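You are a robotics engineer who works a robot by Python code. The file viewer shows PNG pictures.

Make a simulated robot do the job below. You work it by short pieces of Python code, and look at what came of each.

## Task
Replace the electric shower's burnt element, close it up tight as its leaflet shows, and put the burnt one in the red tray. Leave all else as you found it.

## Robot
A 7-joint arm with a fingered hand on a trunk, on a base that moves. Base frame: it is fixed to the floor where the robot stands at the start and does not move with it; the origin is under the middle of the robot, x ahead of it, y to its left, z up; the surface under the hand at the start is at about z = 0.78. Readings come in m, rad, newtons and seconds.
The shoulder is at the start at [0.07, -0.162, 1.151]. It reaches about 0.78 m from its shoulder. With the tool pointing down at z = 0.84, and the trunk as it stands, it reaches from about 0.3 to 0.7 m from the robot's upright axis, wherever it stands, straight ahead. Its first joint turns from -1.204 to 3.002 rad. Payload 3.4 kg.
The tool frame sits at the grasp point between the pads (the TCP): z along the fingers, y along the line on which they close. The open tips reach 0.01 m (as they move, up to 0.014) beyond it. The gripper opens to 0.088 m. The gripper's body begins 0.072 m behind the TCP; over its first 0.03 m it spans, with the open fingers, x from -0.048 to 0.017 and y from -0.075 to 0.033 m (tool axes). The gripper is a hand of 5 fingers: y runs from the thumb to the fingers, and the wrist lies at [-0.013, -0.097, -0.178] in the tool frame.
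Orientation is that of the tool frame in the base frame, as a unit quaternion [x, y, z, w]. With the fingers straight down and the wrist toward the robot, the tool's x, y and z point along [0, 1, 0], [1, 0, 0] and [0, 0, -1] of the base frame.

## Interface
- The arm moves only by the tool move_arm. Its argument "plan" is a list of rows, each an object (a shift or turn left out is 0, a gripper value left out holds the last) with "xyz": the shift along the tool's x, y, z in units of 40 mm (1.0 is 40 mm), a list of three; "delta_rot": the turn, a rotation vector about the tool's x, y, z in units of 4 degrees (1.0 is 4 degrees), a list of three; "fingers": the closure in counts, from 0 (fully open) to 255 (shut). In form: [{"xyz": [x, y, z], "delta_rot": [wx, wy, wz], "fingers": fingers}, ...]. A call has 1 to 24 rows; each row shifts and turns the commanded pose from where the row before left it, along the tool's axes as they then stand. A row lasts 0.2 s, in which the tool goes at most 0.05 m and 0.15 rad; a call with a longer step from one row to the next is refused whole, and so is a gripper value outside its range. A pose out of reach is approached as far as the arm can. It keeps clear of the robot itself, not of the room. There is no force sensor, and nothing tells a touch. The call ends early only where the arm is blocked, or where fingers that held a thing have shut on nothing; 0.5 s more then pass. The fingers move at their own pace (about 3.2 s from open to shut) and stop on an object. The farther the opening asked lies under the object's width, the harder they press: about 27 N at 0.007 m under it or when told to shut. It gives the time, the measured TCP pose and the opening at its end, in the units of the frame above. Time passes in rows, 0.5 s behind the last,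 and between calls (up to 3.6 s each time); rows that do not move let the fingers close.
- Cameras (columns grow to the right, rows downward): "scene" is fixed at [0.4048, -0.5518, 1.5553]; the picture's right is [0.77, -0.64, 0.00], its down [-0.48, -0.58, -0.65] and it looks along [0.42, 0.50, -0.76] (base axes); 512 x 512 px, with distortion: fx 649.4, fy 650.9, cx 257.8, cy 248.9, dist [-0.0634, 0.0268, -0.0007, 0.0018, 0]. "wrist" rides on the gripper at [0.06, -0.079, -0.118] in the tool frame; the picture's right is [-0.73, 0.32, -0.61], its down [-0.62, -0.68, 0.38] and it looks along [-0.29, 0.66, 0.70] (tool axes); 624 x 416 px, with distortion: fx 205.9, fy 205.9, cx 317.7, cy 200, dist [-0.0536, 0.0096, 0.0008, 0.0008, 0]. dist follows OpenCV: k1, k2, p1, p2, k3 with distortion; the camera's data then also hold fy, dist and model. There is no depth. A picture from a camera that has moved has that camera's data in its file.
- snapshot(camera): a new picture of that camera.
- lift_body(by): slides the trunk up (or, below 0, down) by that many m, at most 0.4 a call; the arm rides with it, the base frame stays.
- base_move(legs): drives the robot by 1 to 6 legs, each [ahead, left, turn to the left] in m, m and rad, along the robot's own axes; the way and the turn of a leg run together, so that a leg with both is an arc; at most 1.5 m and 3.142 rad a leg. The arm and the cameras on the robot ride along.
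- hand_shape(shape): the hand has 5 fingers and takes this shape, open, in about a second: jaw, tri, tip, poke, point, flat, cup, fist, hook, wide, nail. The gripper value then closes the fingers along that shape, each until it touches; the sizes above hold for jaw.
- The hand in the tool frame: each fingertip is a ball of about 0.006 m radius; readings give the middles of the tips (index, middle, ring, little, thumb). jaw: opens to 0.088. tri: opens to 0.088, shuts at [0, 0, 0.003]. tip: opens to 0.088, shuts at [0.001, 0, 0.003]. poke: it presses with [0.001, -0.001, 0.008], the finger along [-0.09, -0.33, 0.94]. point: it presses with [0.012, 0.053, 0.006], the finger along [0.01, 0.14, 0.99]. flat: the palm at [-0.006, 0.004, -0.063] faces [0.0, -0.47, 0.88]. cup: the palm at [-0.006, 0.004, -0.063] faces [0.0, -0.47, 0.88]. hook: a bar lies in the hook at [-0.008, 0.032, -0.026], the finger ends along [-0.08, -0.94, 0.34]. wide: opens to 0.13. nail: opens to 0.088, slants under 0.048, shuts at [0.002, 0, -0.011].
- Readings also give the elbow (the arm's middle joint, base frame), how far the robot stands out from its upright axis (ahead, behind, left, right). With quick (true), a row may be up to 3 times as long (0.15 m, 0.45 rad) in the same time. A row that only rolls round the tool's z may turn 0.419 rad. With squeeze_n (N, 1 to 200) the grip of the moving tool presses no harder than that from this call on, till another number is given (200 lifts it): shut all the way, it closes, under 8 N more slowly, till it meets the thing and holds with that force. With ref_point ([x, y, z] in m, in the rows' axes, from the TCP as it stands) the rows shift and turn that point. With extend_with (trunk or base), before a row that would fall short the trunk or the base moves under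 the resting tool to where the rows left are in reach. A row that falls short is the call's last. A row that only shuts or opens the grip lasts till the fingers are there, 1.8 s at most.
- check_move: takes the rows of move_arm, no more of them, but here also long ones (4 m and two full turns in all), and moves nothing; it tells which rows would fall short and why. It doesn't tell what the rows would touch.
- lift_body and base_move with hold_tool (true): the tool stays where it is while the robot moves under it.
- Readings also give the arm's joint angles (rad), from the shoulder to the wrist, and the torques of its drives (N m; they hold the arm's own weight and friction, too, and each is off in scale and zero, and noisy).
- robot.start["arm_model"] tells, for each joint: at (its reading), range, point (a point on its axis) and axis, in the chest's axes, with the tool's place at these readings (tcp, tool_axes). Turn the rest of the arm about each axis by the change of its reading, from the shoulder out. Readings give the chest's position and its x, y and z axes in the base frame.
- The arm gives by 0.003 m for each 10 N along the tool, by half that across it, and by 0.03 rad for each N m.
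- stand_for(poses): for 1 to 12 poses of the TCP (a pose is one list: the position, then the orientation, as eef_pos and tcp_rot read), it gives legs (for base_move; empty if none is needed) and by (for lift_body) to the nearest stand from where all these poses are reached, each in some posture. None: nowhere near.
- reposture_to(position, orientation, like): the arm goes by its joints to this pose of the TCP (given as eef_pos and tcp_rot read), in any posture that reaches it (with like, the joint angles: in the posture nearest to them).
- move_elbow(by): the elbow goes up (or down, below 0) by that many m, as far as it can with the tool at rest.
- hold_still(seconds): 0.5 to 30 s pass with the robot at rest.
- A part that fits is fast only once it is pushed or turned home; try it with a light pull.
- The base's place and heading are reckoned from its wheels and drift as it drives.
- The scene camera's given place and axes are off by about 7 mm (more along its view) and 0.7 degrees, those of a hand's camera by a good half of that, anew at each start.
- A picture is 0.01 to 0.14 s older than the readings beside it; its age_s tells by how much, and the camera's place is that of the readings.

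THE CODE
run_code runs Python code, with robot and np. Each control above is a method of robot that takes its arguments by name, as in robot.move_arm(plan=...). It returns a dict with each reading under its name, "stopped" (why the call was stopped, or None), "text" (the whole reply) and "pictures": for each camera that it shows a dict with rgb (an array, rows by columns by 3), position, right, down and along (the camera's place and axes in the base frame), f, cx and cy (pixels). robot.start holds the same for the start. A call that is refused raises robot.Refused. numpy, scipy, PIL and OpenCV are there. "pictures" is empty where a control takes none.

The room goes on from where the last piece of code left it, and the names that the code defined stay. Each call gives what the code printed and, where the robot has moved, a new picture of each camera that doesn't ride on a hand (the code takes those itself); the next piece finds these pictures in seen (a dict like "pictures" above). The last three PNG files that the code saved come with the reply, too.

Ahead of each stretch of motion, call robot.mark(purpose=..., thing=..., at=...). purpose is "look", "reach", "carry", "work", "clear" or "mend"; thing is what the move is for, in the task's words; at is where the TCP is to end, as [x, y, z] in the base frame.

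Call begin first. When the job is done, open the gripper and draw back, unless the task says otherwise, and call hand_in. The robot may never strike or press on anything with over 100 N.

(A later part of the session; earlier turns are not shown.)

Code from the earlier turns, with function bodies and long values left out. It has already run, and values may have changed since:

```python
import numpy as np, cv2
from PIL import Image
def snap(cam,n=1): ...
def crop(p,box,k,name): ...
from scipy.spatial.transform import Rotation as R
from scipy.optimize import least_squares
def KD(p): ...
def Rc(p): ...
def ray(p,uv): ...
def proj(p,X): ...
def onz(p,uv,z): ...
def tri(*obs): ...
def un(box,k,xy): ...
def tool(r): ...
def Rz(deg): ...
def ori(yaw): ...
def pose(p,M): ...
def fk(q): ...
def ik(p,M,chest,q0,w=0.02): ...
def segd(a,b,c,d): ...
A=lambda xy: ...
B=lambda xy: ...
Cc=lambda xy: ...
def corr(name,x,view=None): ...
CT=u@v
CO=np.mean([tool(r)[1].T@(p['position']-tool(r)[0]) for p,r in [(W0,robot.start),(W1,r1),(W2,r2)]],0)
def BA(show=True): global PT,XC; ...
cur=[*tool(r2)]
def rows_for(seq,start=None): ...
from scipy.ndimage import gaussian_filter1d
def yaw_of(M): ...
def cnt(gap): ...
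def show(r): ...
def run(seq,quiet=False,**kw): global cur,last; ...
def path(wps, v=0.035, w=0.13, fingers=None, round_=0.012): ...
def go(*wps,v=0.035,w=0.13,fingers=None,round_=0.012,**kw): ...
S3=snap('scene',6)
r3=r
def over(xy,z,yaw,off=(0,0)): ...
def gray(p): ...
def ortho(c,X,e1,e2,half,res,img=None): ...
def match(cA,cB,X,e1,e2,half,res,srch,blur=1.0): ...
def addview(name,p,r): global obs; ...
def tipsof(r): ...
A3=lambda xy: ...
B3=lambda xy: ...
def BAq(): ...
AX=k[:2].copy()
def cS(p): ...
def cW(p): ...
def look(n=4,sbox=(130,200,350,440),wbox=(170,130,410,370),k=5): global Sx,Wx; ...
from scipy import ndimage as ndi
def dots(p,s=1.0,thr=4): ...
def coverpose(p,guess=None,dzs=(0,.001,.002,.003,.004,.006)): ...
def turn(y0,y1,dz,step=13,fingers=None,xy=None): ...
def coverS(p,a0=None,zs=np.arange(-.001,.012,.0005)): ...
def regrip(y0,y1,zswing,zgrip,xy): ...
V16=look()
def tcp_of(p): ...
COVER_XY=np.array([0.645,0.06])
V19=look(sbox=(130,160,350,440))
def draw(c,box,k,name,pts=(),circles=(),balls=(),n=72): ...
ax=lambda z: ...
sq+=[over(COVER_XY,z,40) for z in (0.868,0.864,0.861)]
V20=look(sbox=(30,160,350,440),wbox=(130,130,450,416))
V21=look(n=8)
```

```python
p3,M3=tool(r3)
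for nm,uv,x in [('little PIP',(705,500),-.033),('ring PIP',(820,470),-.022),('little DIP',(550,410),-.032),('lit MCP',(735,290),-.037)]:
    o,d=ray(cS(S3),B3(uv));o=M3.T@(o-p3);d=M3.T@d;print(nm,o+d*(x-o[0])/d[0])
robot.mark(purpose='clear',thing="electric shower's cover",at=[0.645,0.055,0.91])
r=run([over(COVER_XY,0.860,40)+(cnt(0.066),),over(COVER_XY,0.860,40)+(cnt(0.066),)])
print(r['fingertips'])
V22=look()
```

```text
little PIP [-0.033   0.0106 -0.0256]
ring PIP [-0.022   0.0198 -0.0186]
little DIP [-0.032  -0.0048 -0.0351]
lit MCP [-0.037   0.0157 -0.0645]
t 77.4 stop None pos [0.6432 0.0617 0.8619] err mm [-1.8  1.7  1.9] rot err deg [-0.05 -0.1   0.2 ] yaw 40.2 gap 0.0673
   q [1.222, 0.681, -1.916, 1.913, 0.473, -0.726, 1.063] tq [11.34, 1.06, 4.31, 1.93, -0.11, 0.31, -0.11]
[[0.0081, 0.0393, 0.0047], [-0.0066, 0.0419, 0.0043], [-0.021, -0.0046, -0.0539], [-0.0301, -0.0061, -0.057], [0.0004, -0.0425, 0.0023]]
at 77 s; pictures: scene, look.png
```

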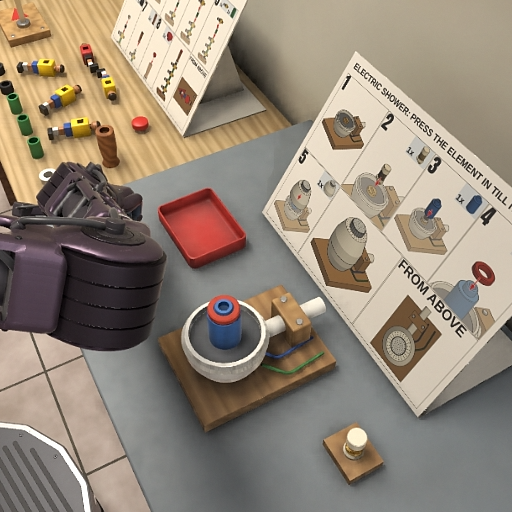

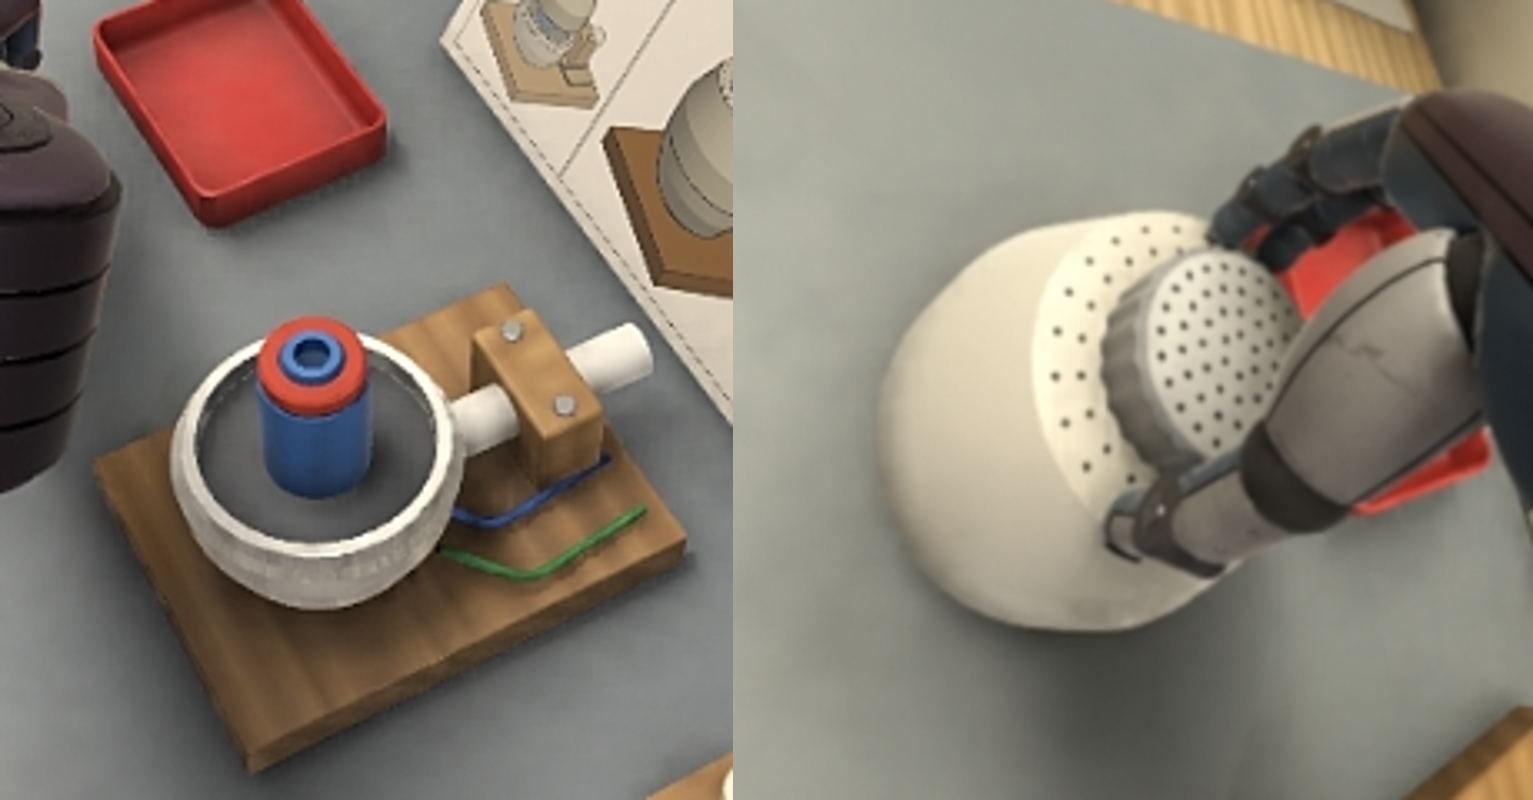

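```python
robot.mark(purpose='reach',thing="blue sleeve with its red ring",at=[float(AX[0]),float(AX[1]),0.903])
AXc=AX+[0.0003,-0.0018]
r=go(over(COVER_XY,0.905,38),over([0.658,-0.06],0.96,5),over(AXc,0.96,-25),over(AXc,0.937,-25),round_=0.01)
V23=look(n=6)
circ=[(ax(.8554),.021),(ax(.909),.021),(ax(.9155),.02),(ax(.920),.011),(ax(.8664),.0465)]
draw(cW(Wx),(200,170,350,320),8,'b.png',circles=circ,n=36);print(tcp_of(Wx)[0])
```

```text
t 80.2 stop None pos [ 0.6685 -0.1723  0.9383] err mm [-0.5  1.   1.3] rot err deg [-0.16  0.04 -0.07] yaw -25.1 gap 0.0674
   q [1.3, 1.138, -1.766, 2.068, 0.56, -1.234, 1.663] tq [9.18, 2.13, 4.73, 0.91, -0.43, -0.01, -0.03]
[ 0.6672 -0.1711  0.9363]
at 80 s; pictures: scene, look.png, b.png
```

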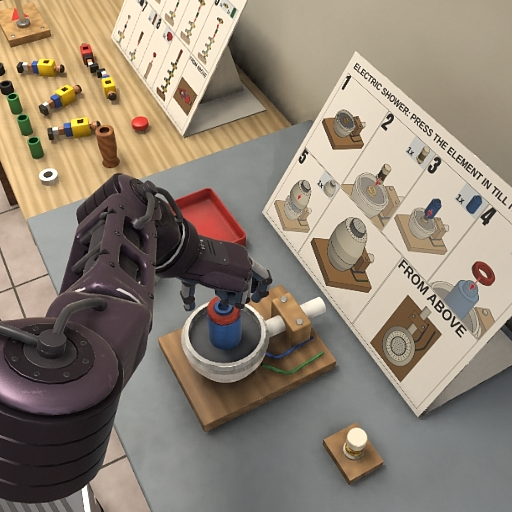

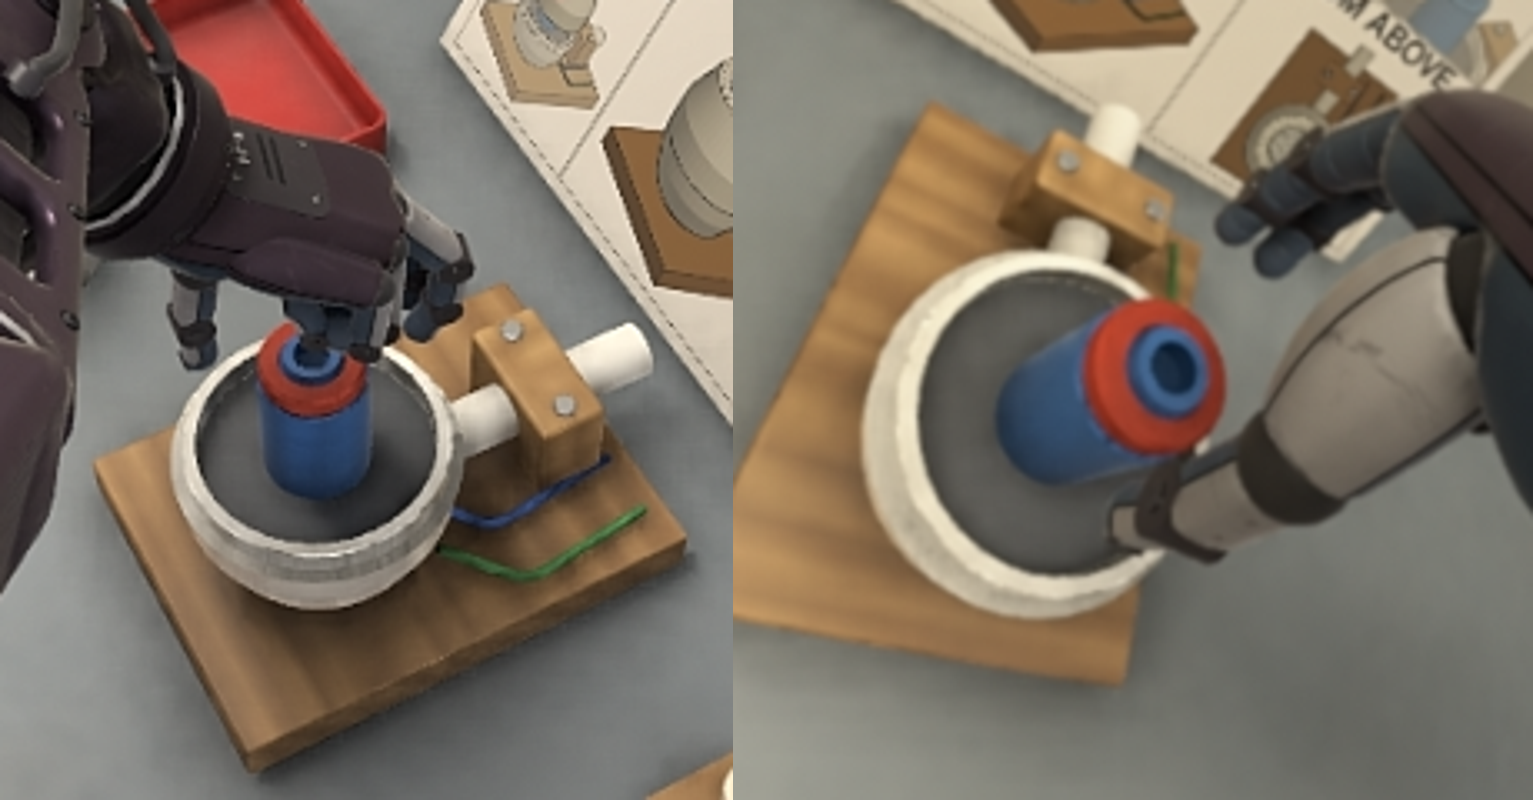

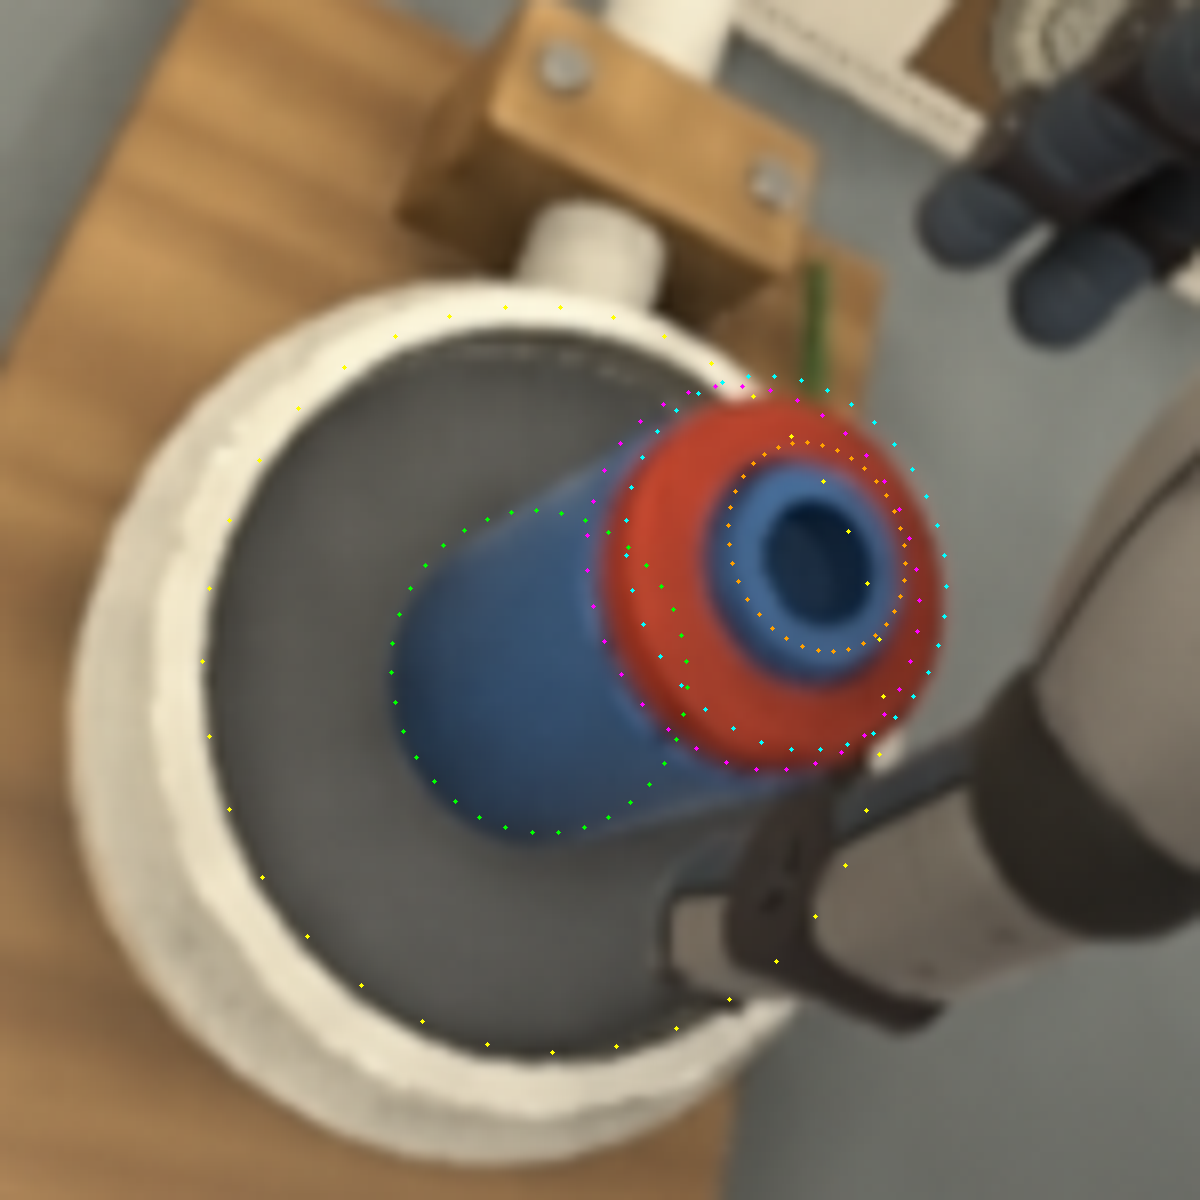

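```python
def circ_pts(X,rad,th,Rm=None):
    Q=rad*np.c_[np.cos(th),np.sin(th),0*th]
    return np.array(X)+(Q if Rm is None else Q@Rm.T)
def find_edges(c,img,X,rad,th,pol,sr=4,minG=6,Rm=None):
    u=proj(c,circ_pts(X,rad,th,Rm));t=proj(c,circ_pts(X,rad,th+.01,Rm))-u;t/=np.linalg.norm(t,axis=1)[:,None];n=np.c_[t[:,1],-t[:,0]]
    n*=np.sign(((u-proj(c,X))*n).sum(1))[:,None]
    s=np.arange(-sr,sr+.01,.1);Pp=u[:,None]+s[None,:,None]*n[:,None]
    v=ndi.map_coordinates(img,[Pp[...,1],Pp[...,0]],order=3,mode='nearest');g=gaussian_filter1d(v,5,axis=1,order=1,mode='nearest')*10
    g=g*pol if pol else np.abs(g);i=g.argmax(1);ok=(g.max(1)>minG)&(i>3)&(i<len(s)-4)
    return u+s[i][:,None]*n,n,ok
TH=np.linspace(0,2*np.pi,120,endpoint=False)
c=cS(V21[0]);e,n,ok=find_edges(c,gray(c),ax(.8664),.0465,TH,1,3,25)
rt=np.array(c['right'])
s=least_squares(lambda x:((proj(c,circ_pts(ax(x[1])+rt*x[0],x[2],TH))-e)*n).sum(1)[ok],[0,.8664,.0465],x_scale=.001,loss='soft_l1',f_scale=.2)
print('rim',s.x*1e3,ok.sum(),s.fun.std());RIM=ax(s.x[1])+rt*s.x[0];RIMR=s.x[2]
def shiftcam(c,x):
    q=dict(c);M=R.from_rotvec(x[3:6]).as_matrix()@Rc(c);q['position']=c['position']+x[:3];q['right'],q['down'],q['along']=M.T;return q
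Sref=cS(V21[0]);ex,ey=np.array([1.,0,0]),np.array([0,1.,0])
def tool_of_cam(c):
    T=Rc(c)@CT.T@R.from_rotvec(XC[9:12]).as_matrix().T;return c['position']-T@(CO+XC[6:9]),T
def locate(p,rim=True):
    c0=cW(p);x=np.zeros(6);F=[]
    e1=PT['leafBR']-PT['leafBL'];e1/=np.linalg.norm(e1);nn=np.cross(e1,PT['leafTL']-PT['leafBL']);nn/=np.linalg.norm(nn);e2=np.cross(nn,e1)
    for k in PT:
        if k[0]=='L':
            m=match(Sref,c0,PT[k],e1,e2,0.016,0.0007,0.007,2)
            if m and m[1]>.88:F.append((PT[k],m[0]))
    for k in ('sc1','sc2'):
        m=match(Sref,c0,PT[k],ex,ey,0.007,0.0004,0.005,2)
        if m and m[1]>.7:F.append((PT[k],m[0]))
    FX=np.array([f[0] for f in F]).reshape(-1,3);FU=np.array([f[1] for f in F]).reshape(-1,2)
    for sr in (5,2):
        c=shiftcam(c0,x);e,n,ok=find_edges(c,gray(c),RIM,RIMR,TH,1,sr,18)
        if not rim: ok[:]=False
        def f(x):
            c=shiftcam(c0,x)
            return np.r_[((proj(c,circ_pts(RIM,RIMR,TH))-e)*n).sum(1)[ok]/.3,((proj(c,FX)-FU).ravel()/.3 if len(F) else []),x[:3]/.002,x[3:]/.003]
        s=least_squares(f,x,x_scale=.001,loss='cauchy',f_scale=2 if sr==2 else 6);x=s.x
    c=shiftcam(c0,x);t,T=tool_of_cam(c)
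    print('locate: rim',ok.sum(),'feat',len(F),'rms %.2f'%np.median(np.abs(s.fun)),'true tcp',t,'true-cmd mm',np.round((t-cur[0])*1e3,1),'rot',np.round(np.degrees(R.from_matrix(T@cur[1].T).as_rotvec()),2),'true-read mm',np.round((t-tcp_of(p)[0])*1e3,1))
    return c
c23=locate(V23[1])
draw(c23,(200,170,350,320),8,'b.png',circles=circ,n=36)
print(tri((c23,un((200,170),8,(817,560))),(Sref,un((175,280),13,(632,338)))))
```

```text
rim [ -0.1813 865.2179  46.4775] 112 0.35141896310088416
locate: rim 93 feat 14 rms 0.38 true tcp [ 0.6685 -0.1699  0.9382] true-cmd mm [-0.5  3.4  1.2] rot [-0.23  0.11 -0.2 ] true-read mm [1.3 1.2 1.9]
(array([ 0.6689, -0.1713,  0.9198]), [0.0001, 0.0001])
at 80 s; pictures: b.png
```

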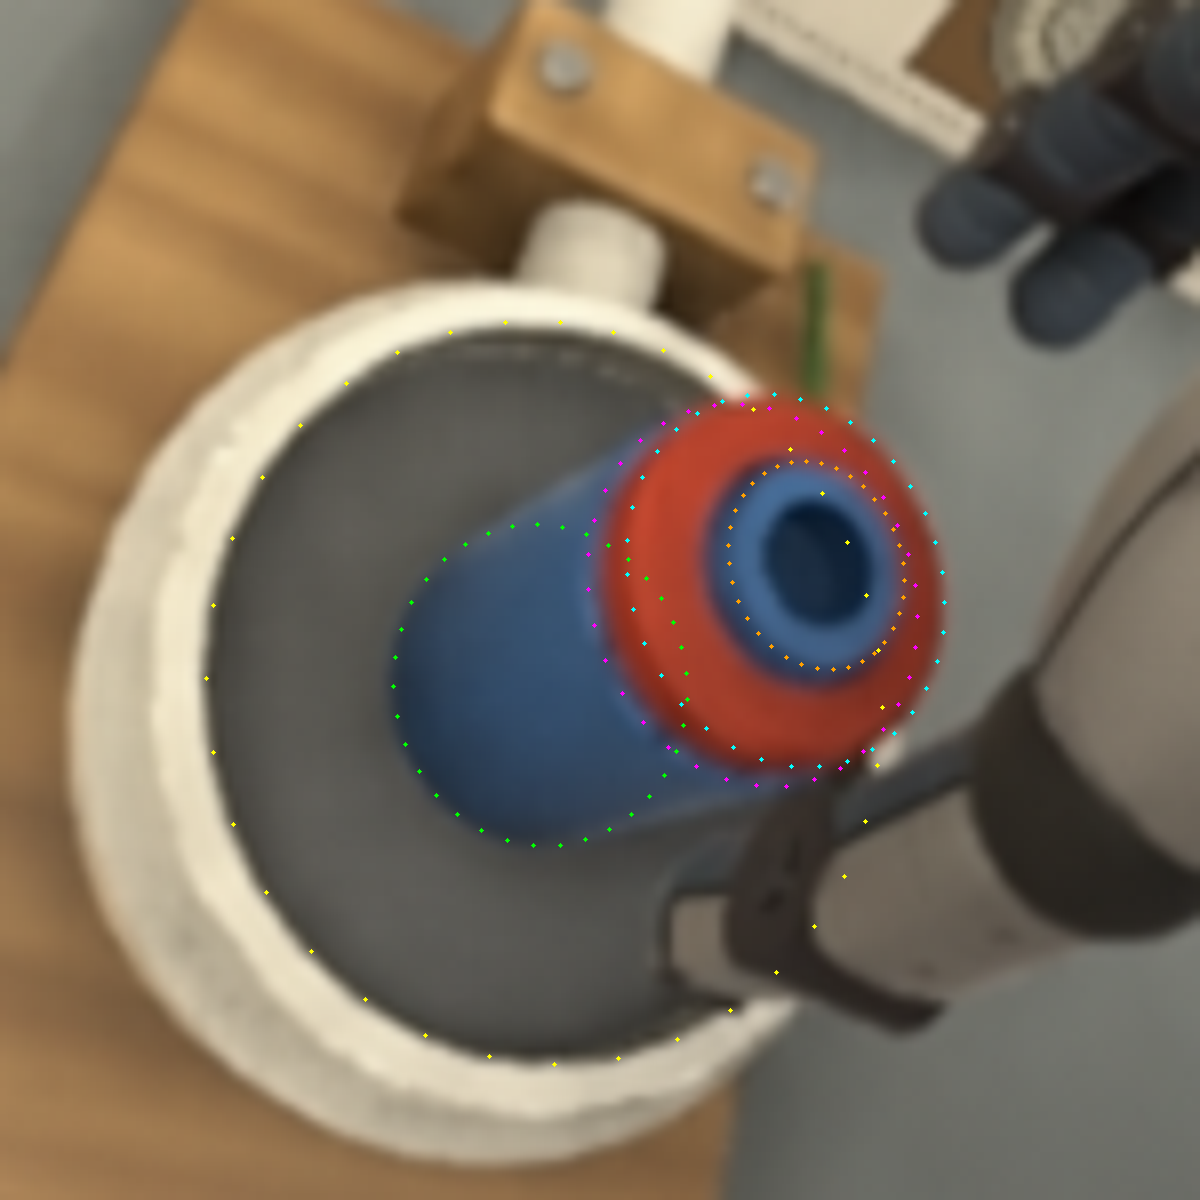

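```python
AXc=AXc+[0.0002,-0.0016]
sq=path([over(AXc,0.9015,-25)],v=0.012,fingers=cnt(0.056))
r=run(sq+[sq[-1],sq[-1][:2]+(255,)],squeeze_n=20);print(r['fingertips'])
V24=look(n=6);c24=locate(Wx)
```

```text
t 83.3 stop None pos [ 0.6679 -0.1733  0.9025] err mm [-1.3  1.6  1. ] rot err deg [-0.35 -0.09  0.09] yaw -24.9 gap 0.0316
   q [1.218, 1.103, -1.78, 1.997, 0.48, -1.175, 1.709] tq [9.62, 3.0, 4.33, 1.0, -0.32, 0.0, -0.08]
[[0.0074, 0.0226, 0.0027], [-0.0083, 0.021, 0.0027], [-0.0213, -0.0063, -0.0504], [-0.0293, -0.0075, -0.0547], [0.0002, -0.0252, 0.0016]]
locate: rim 86 feat 13 rms 0.28 true tcp [ 0.6687 -0.1713  0.9038] true-cmd mm [-0.5  3.6  2.3] rot [-0.24  0.11 -0.11] true-read mm [-0.5  2.6 -0.5]
at 83 s; pictures: scene, look.png
```

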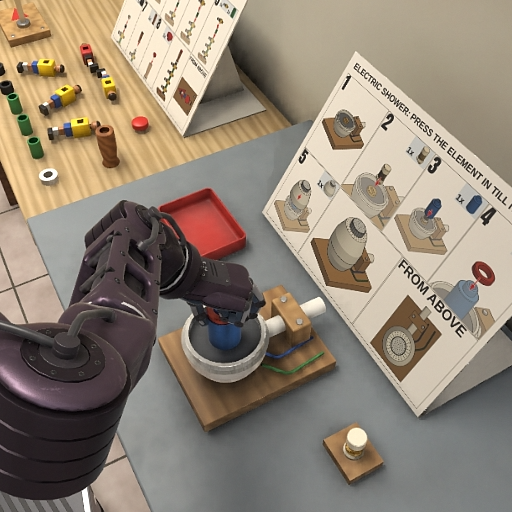

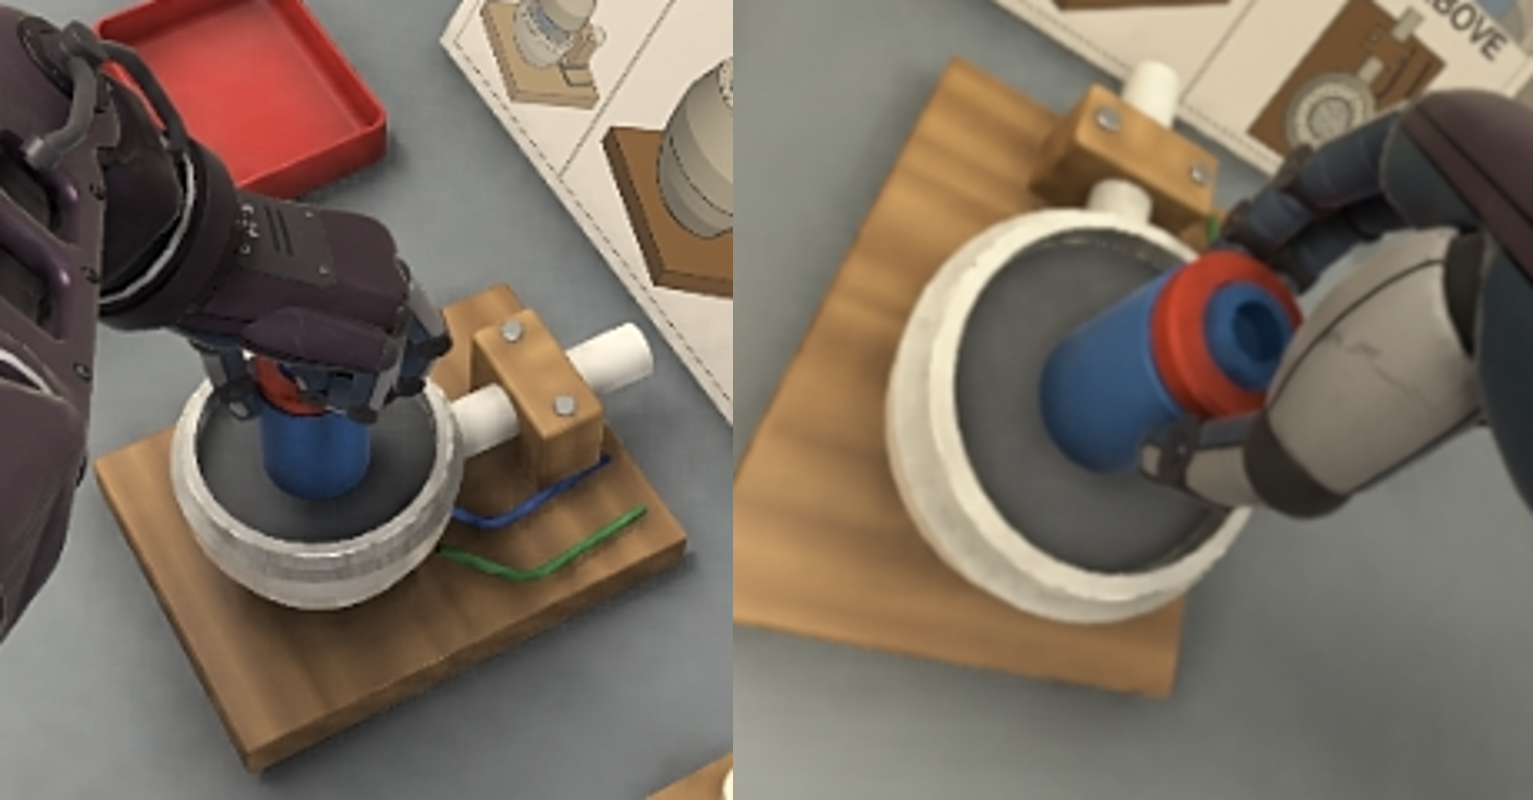

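```python
SL_XY=np.array([0.585,-0.315]);print(proj(Sref,np.r_[SL_XY,.781]))
robot.mark(purpose='carry',thing="blue sleeve with its red ring",at=[0.585,-0.315,0.83])
r=run([over(AXc,z,-25) for z in (0.904,0.909,0.917,0.928,0.941,0.955,0.965)]);print(r['fingertips'])
V25=look(n=6);c25=locate(Wx)
print(robot.check_move(plan=rows_for([over([0.62,-0.27],.96,-27),over(SL_XY,.9,-30),over(SL_XY,.825,-30)]))['text'])
```

```text
[[244.8936 482.5815]]
t 85.1 stop None pos [ 0.6684 -0.1734  0.9698] err mm [-0.8  1.5  4.8] rot err deg [-0.35 -0.09  0.09] yaw -24.9 gap 0.0312
   q [1.379, 1.169, -1.752, 2.115, 0.637, -1.278, 1.618] tq [9.28, 1.06, 4.24, 0.55, -0.33, 0.0, -0.07]
[[0.0074, 0.0226, 0.0027], [-0.0083, 0.021, 0.0027], [-0.0211, -0.0038, -0.0544], [-0.0312, -0.0049, -0.0591], [0.0002, -0.0252, 0.0016]]
locate: rim 96 feat 16 rms 0.29 true tcp [ 0.6684 -0.1712  0.969 ] true-cmd mm [-0.8  3.7  4. ] rot [-0.24  0.15 -0.12] true-read mm [-0.   2.3  0.4]
every row is in reach
fingertips at the last pose, as now bent (base frame): [[0.606, -0.319, 0.825], [0.598, -0.331, 0.825], [0.57, -0.33, 0.882], [0.564, -0.338, 0.886], [0.562, -0.301, 0.825]]
at 85 s; pictures: scene, look.png
```

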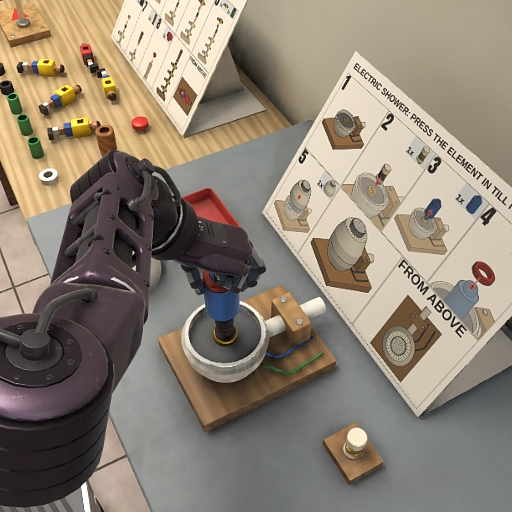

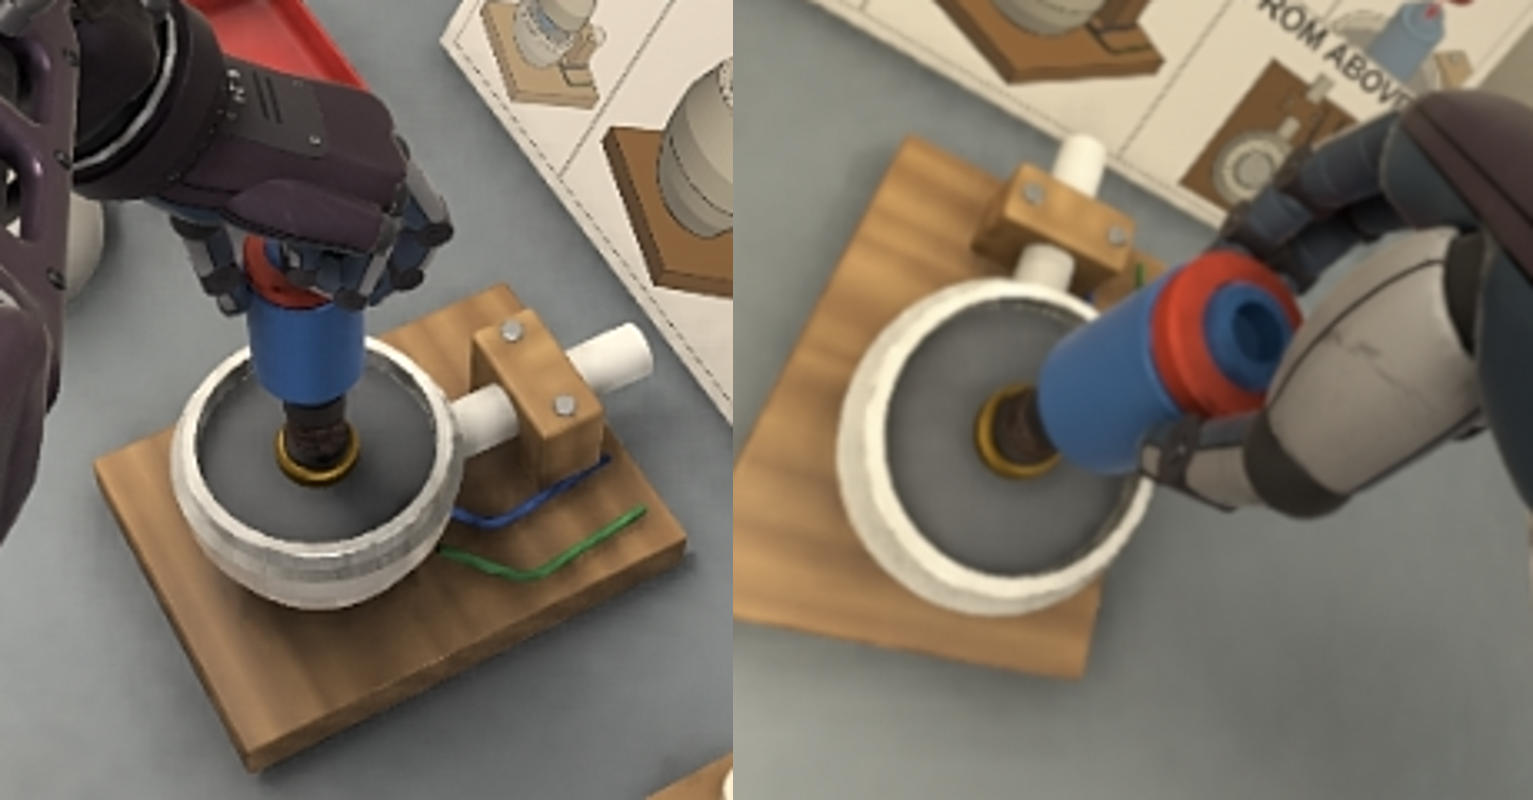

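```python
SL_XY=np.array([0.58,-0.305])
sq=path([over([0.60,-0.275],0.955,-25),over(SL_XY,0.90,-25),over(SL_XY,0.84,-25)],v=0.03,round_=0.015)
sq+=[over(SL_XY,z,-25) for z in (0.833,0.828,0.8255)]
r=run(sq)
V26=look(n=8,sbox=(130,280,400,512),wbox=(130,60,420,370));c26=locate(Wx,rim=False)
draw(cS(Sx),(195,295,255,360),18,'b.png',circles=[(ax(.8594),.016),(ax(.8994),.012)],n=36)
```

```text
t 88.0 stop None pos [ 0.5774 -0.3041  0.8291] err mm [-2.6  0.9  3.6] rot err deg [-0.35 -0.09  0.09] yaw -24.9 gap 0.0311
   q [0.998, 1.393, -1.899, 1.857, 0.131, -0.719, 1.862] tq [5.8, 5.59, 3.43, 0.69, -0.19, -0.17, -0.07]
locate: rim 0 feat 2 rms 0.23 true tcp [ 0.5788 -0.3016  0.8284] true-cmd mm [-1.2  3.4  2.9] rot [-0.19  0.01  0.1 ] true-read mm [ 0.7  1.2 -1. ]
at 88 s; pictures: scene, look.png, b.png
```

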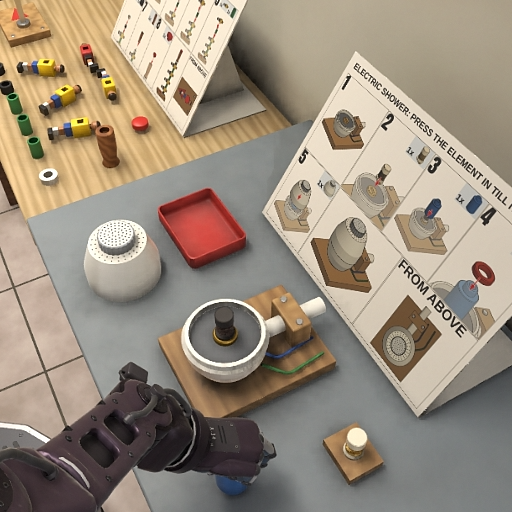

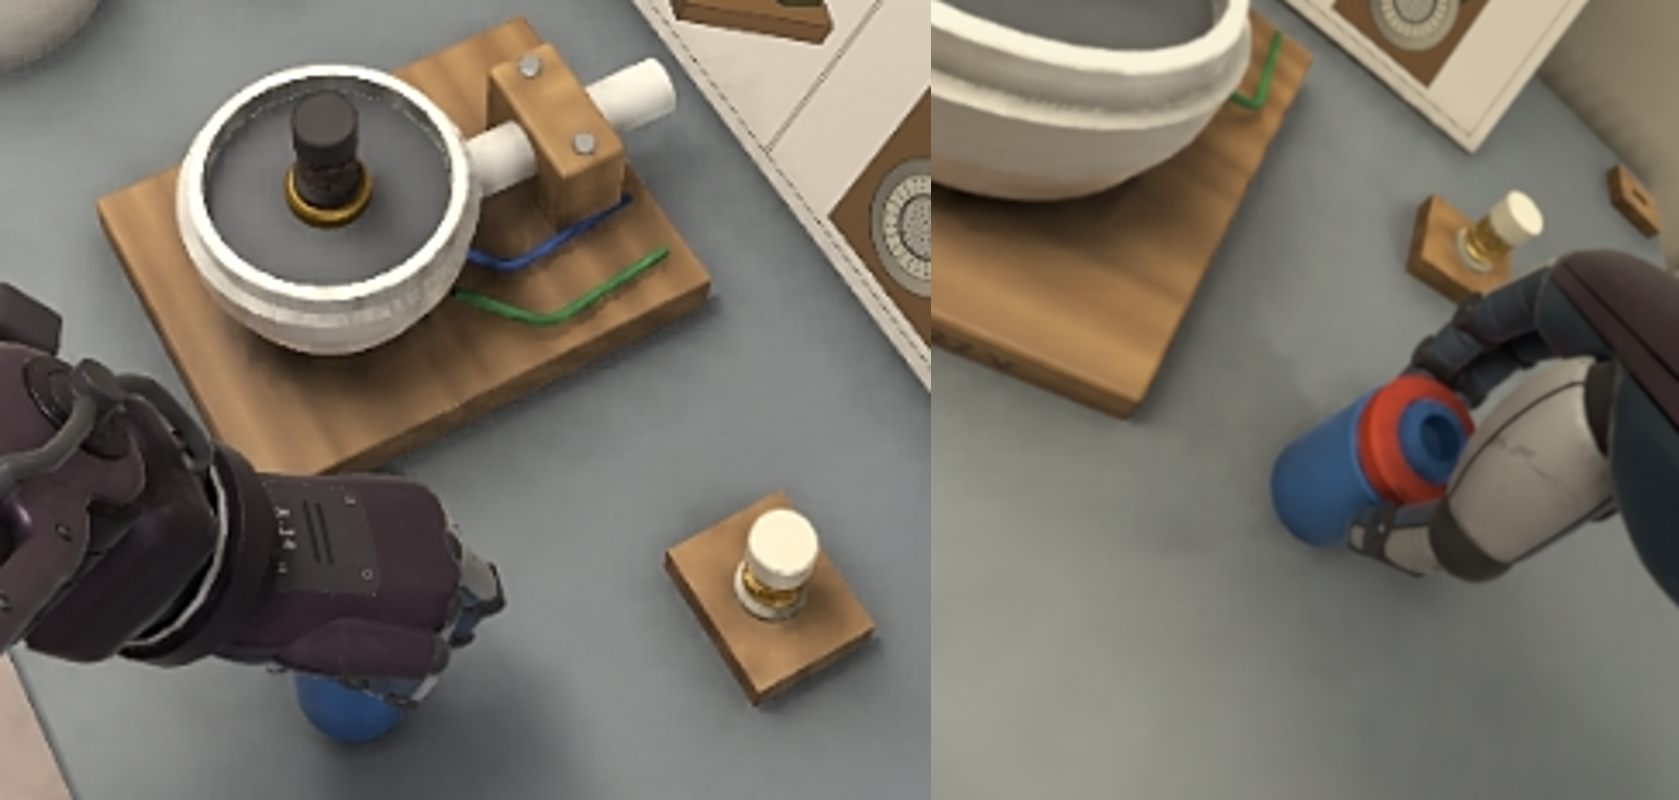

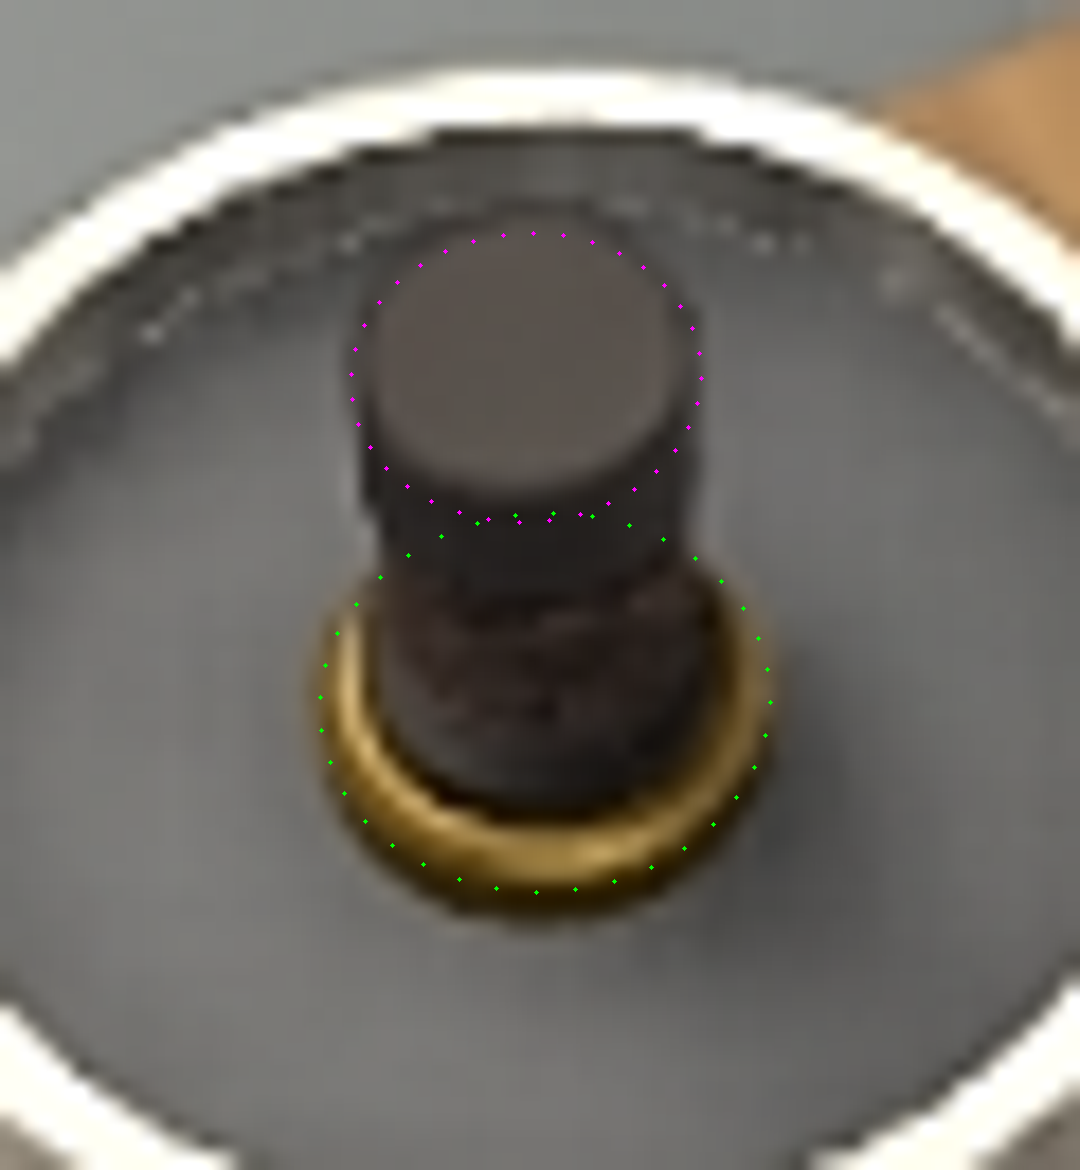

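```python
robot.mark(purpose='clear',thing="blue sleeve with its red ring",at=[0.58,-0.305,0.88])
r=run([over(SL_XY,0.8245,-25),over(SL_XY,0.8245,-25)+(cnt(0.056),)]);print(r['fingertips'])
V27=look(n=4,sbox=(130,280,400,512),wbox=(130,60,420,370))
robot.mark(purpose='reach',thing="burnt element",at=[float(AX[0]),float(AX[1]),0.898])
sq=path([over(SL_XY,0.885,-25),over([0.61,-0.26],0.935,-25),over(AXc,0.94,-25),over(AXc,0.922,-25)],v=0.028,round_=0.01)
sq=[(p,M,(cnt(0.040) if p[2]>0.875 else None)) for p,M,_ in sq]
r=run(sq);print(r['fingertips'])
V28=look(n=6,sbox=(130,230,400,512));c28=locate(Wx)
draw(c28,(230,180,340,290),10,'b.png',circles=[(ax(.8604),.0165),(ax(.9024),.012)],n=36)
```

```text
t 89.7 stop None pos [ 0.5776 -0.3034  0.8278] err mm [-2.4  1.6  3.3] rot err deg [-0.35 -0.09  0.09] yaw -24.9 gap 0.0559
   q [0.998, 1.389, -1.899, 1.854, 0.133, -0.717, 1.862] tq [5.9, 6.02, 3.35, 0.66, -0.2, -0.12, -0.09]
[[0.0064, 0.0342, 0.0034], [-0.007, 0.0343, 0.0031], [-0.0212, -0.0065, -0.0476], [-0.0308, -0.0071, -0.0539], [0.0, -0.035, 0.0024]]
t 92.3 stop None pos [ 0.6688 -0.1728  0.9255] err mm [-0.4  2.1  3.5] rot err deg [-0.35 -0.09  0.09] yaw -24.9 gap 0.0402
   q [1.293, 1.124, -1.799, 2.04, 0.532, -1.204, 1.688] tq [8.89, 2.49, 4.58, 0.8, -0.38, 0.04, -0.13]
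[[0.0069, 0.0263, 0.0023], [-0.0073, 0.0252, 0.003], [-0.0216, -0.0063, -0.0471], [-0.0306, -0.0067, -0.0521], [-0.0002, -0.0264, 0.0018]]
locate: rim 108 feat 13 rms 0.31 true tcp [ 0.6695 -0.1709  0.9262] true-cmd mm [0.3 4.  4.2] rot [-0.27  0.15 -0.13] true-read mm [-0.4  1.6  0.8]
at 92 s; pictures: scene, look.png, b.png
```

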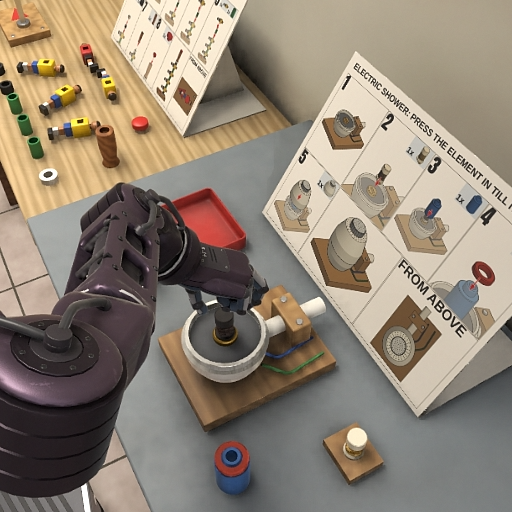

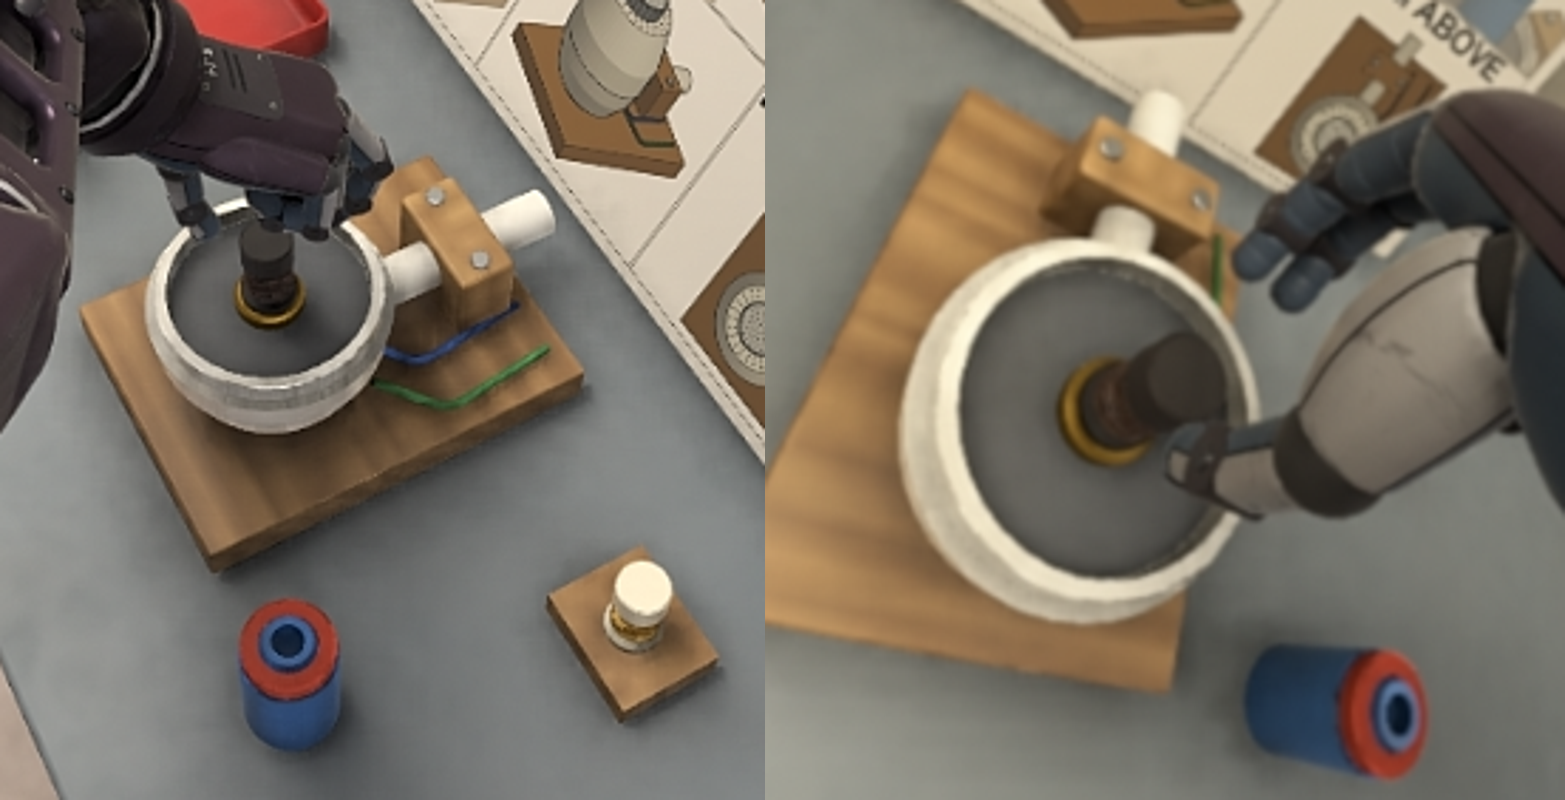

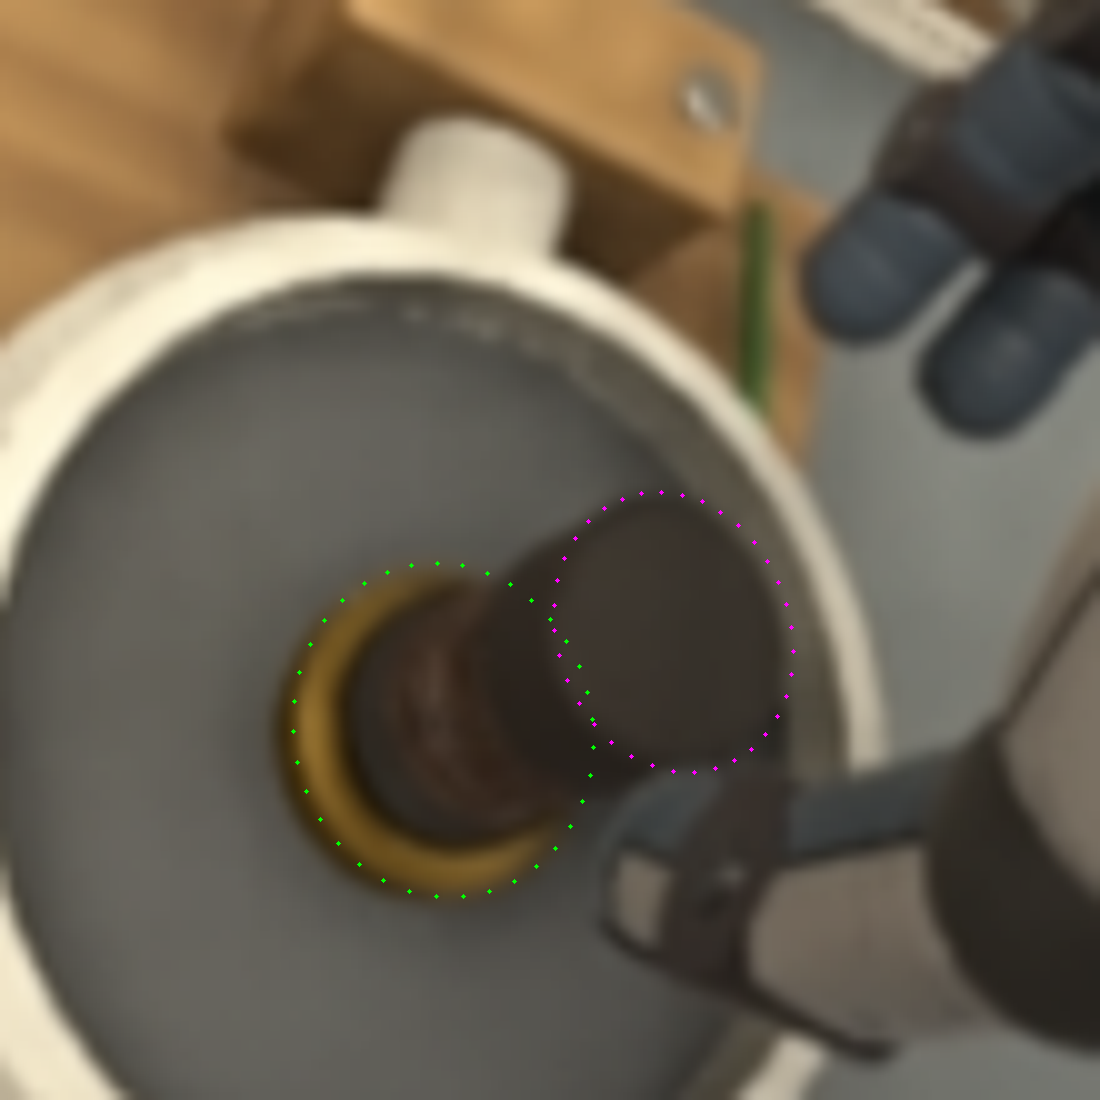

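```python
AXe=AXc+[-0.0005,-0.0004]
sq=path([over(AXe,0.8942,-25)],v=0.011,fingers=cnt(0.036))
r=run(sq+[sq[-1],sq[-1][:2]+(255,)],squeeze_n=27);print(r['fingertips'])
V29=look(n=6);c29=locate(Wx)
```

```text
t 95.1 stop None pos [ 0.6682 -0.1736  0.8983] err mm [-0.5  1.7  4.1] rot err deg [-0.35 -0.09  0.09] yaw -24.9 gap 0.0152
   q [1.223, 1.094, -1.808, 1.983, 0.466, -1.161, 1.73] tq [9.9, 3.41, 4.86, 1.04, -0.55, -0.13, -0.15]
[[0.008, 0.013, 0.0045], [-0.0079, 0.0117, 0.0036], [-0.0211, -0.0065, -0.051], [-0.0299, -0.0074, -0.0557], [0.0002, -0.0144, 0.0022]]
locate: rim 100 feat 12 rms 0.29 true tcp [ 0.6684 -0.171   0.8975] true-cmd mm [-0.3  4.3  3.3] rot [-0.26  0.11 -0.14] true-read mm [0.7 2.4 1.1]
at 95 s; pictures: scene, look.png
```

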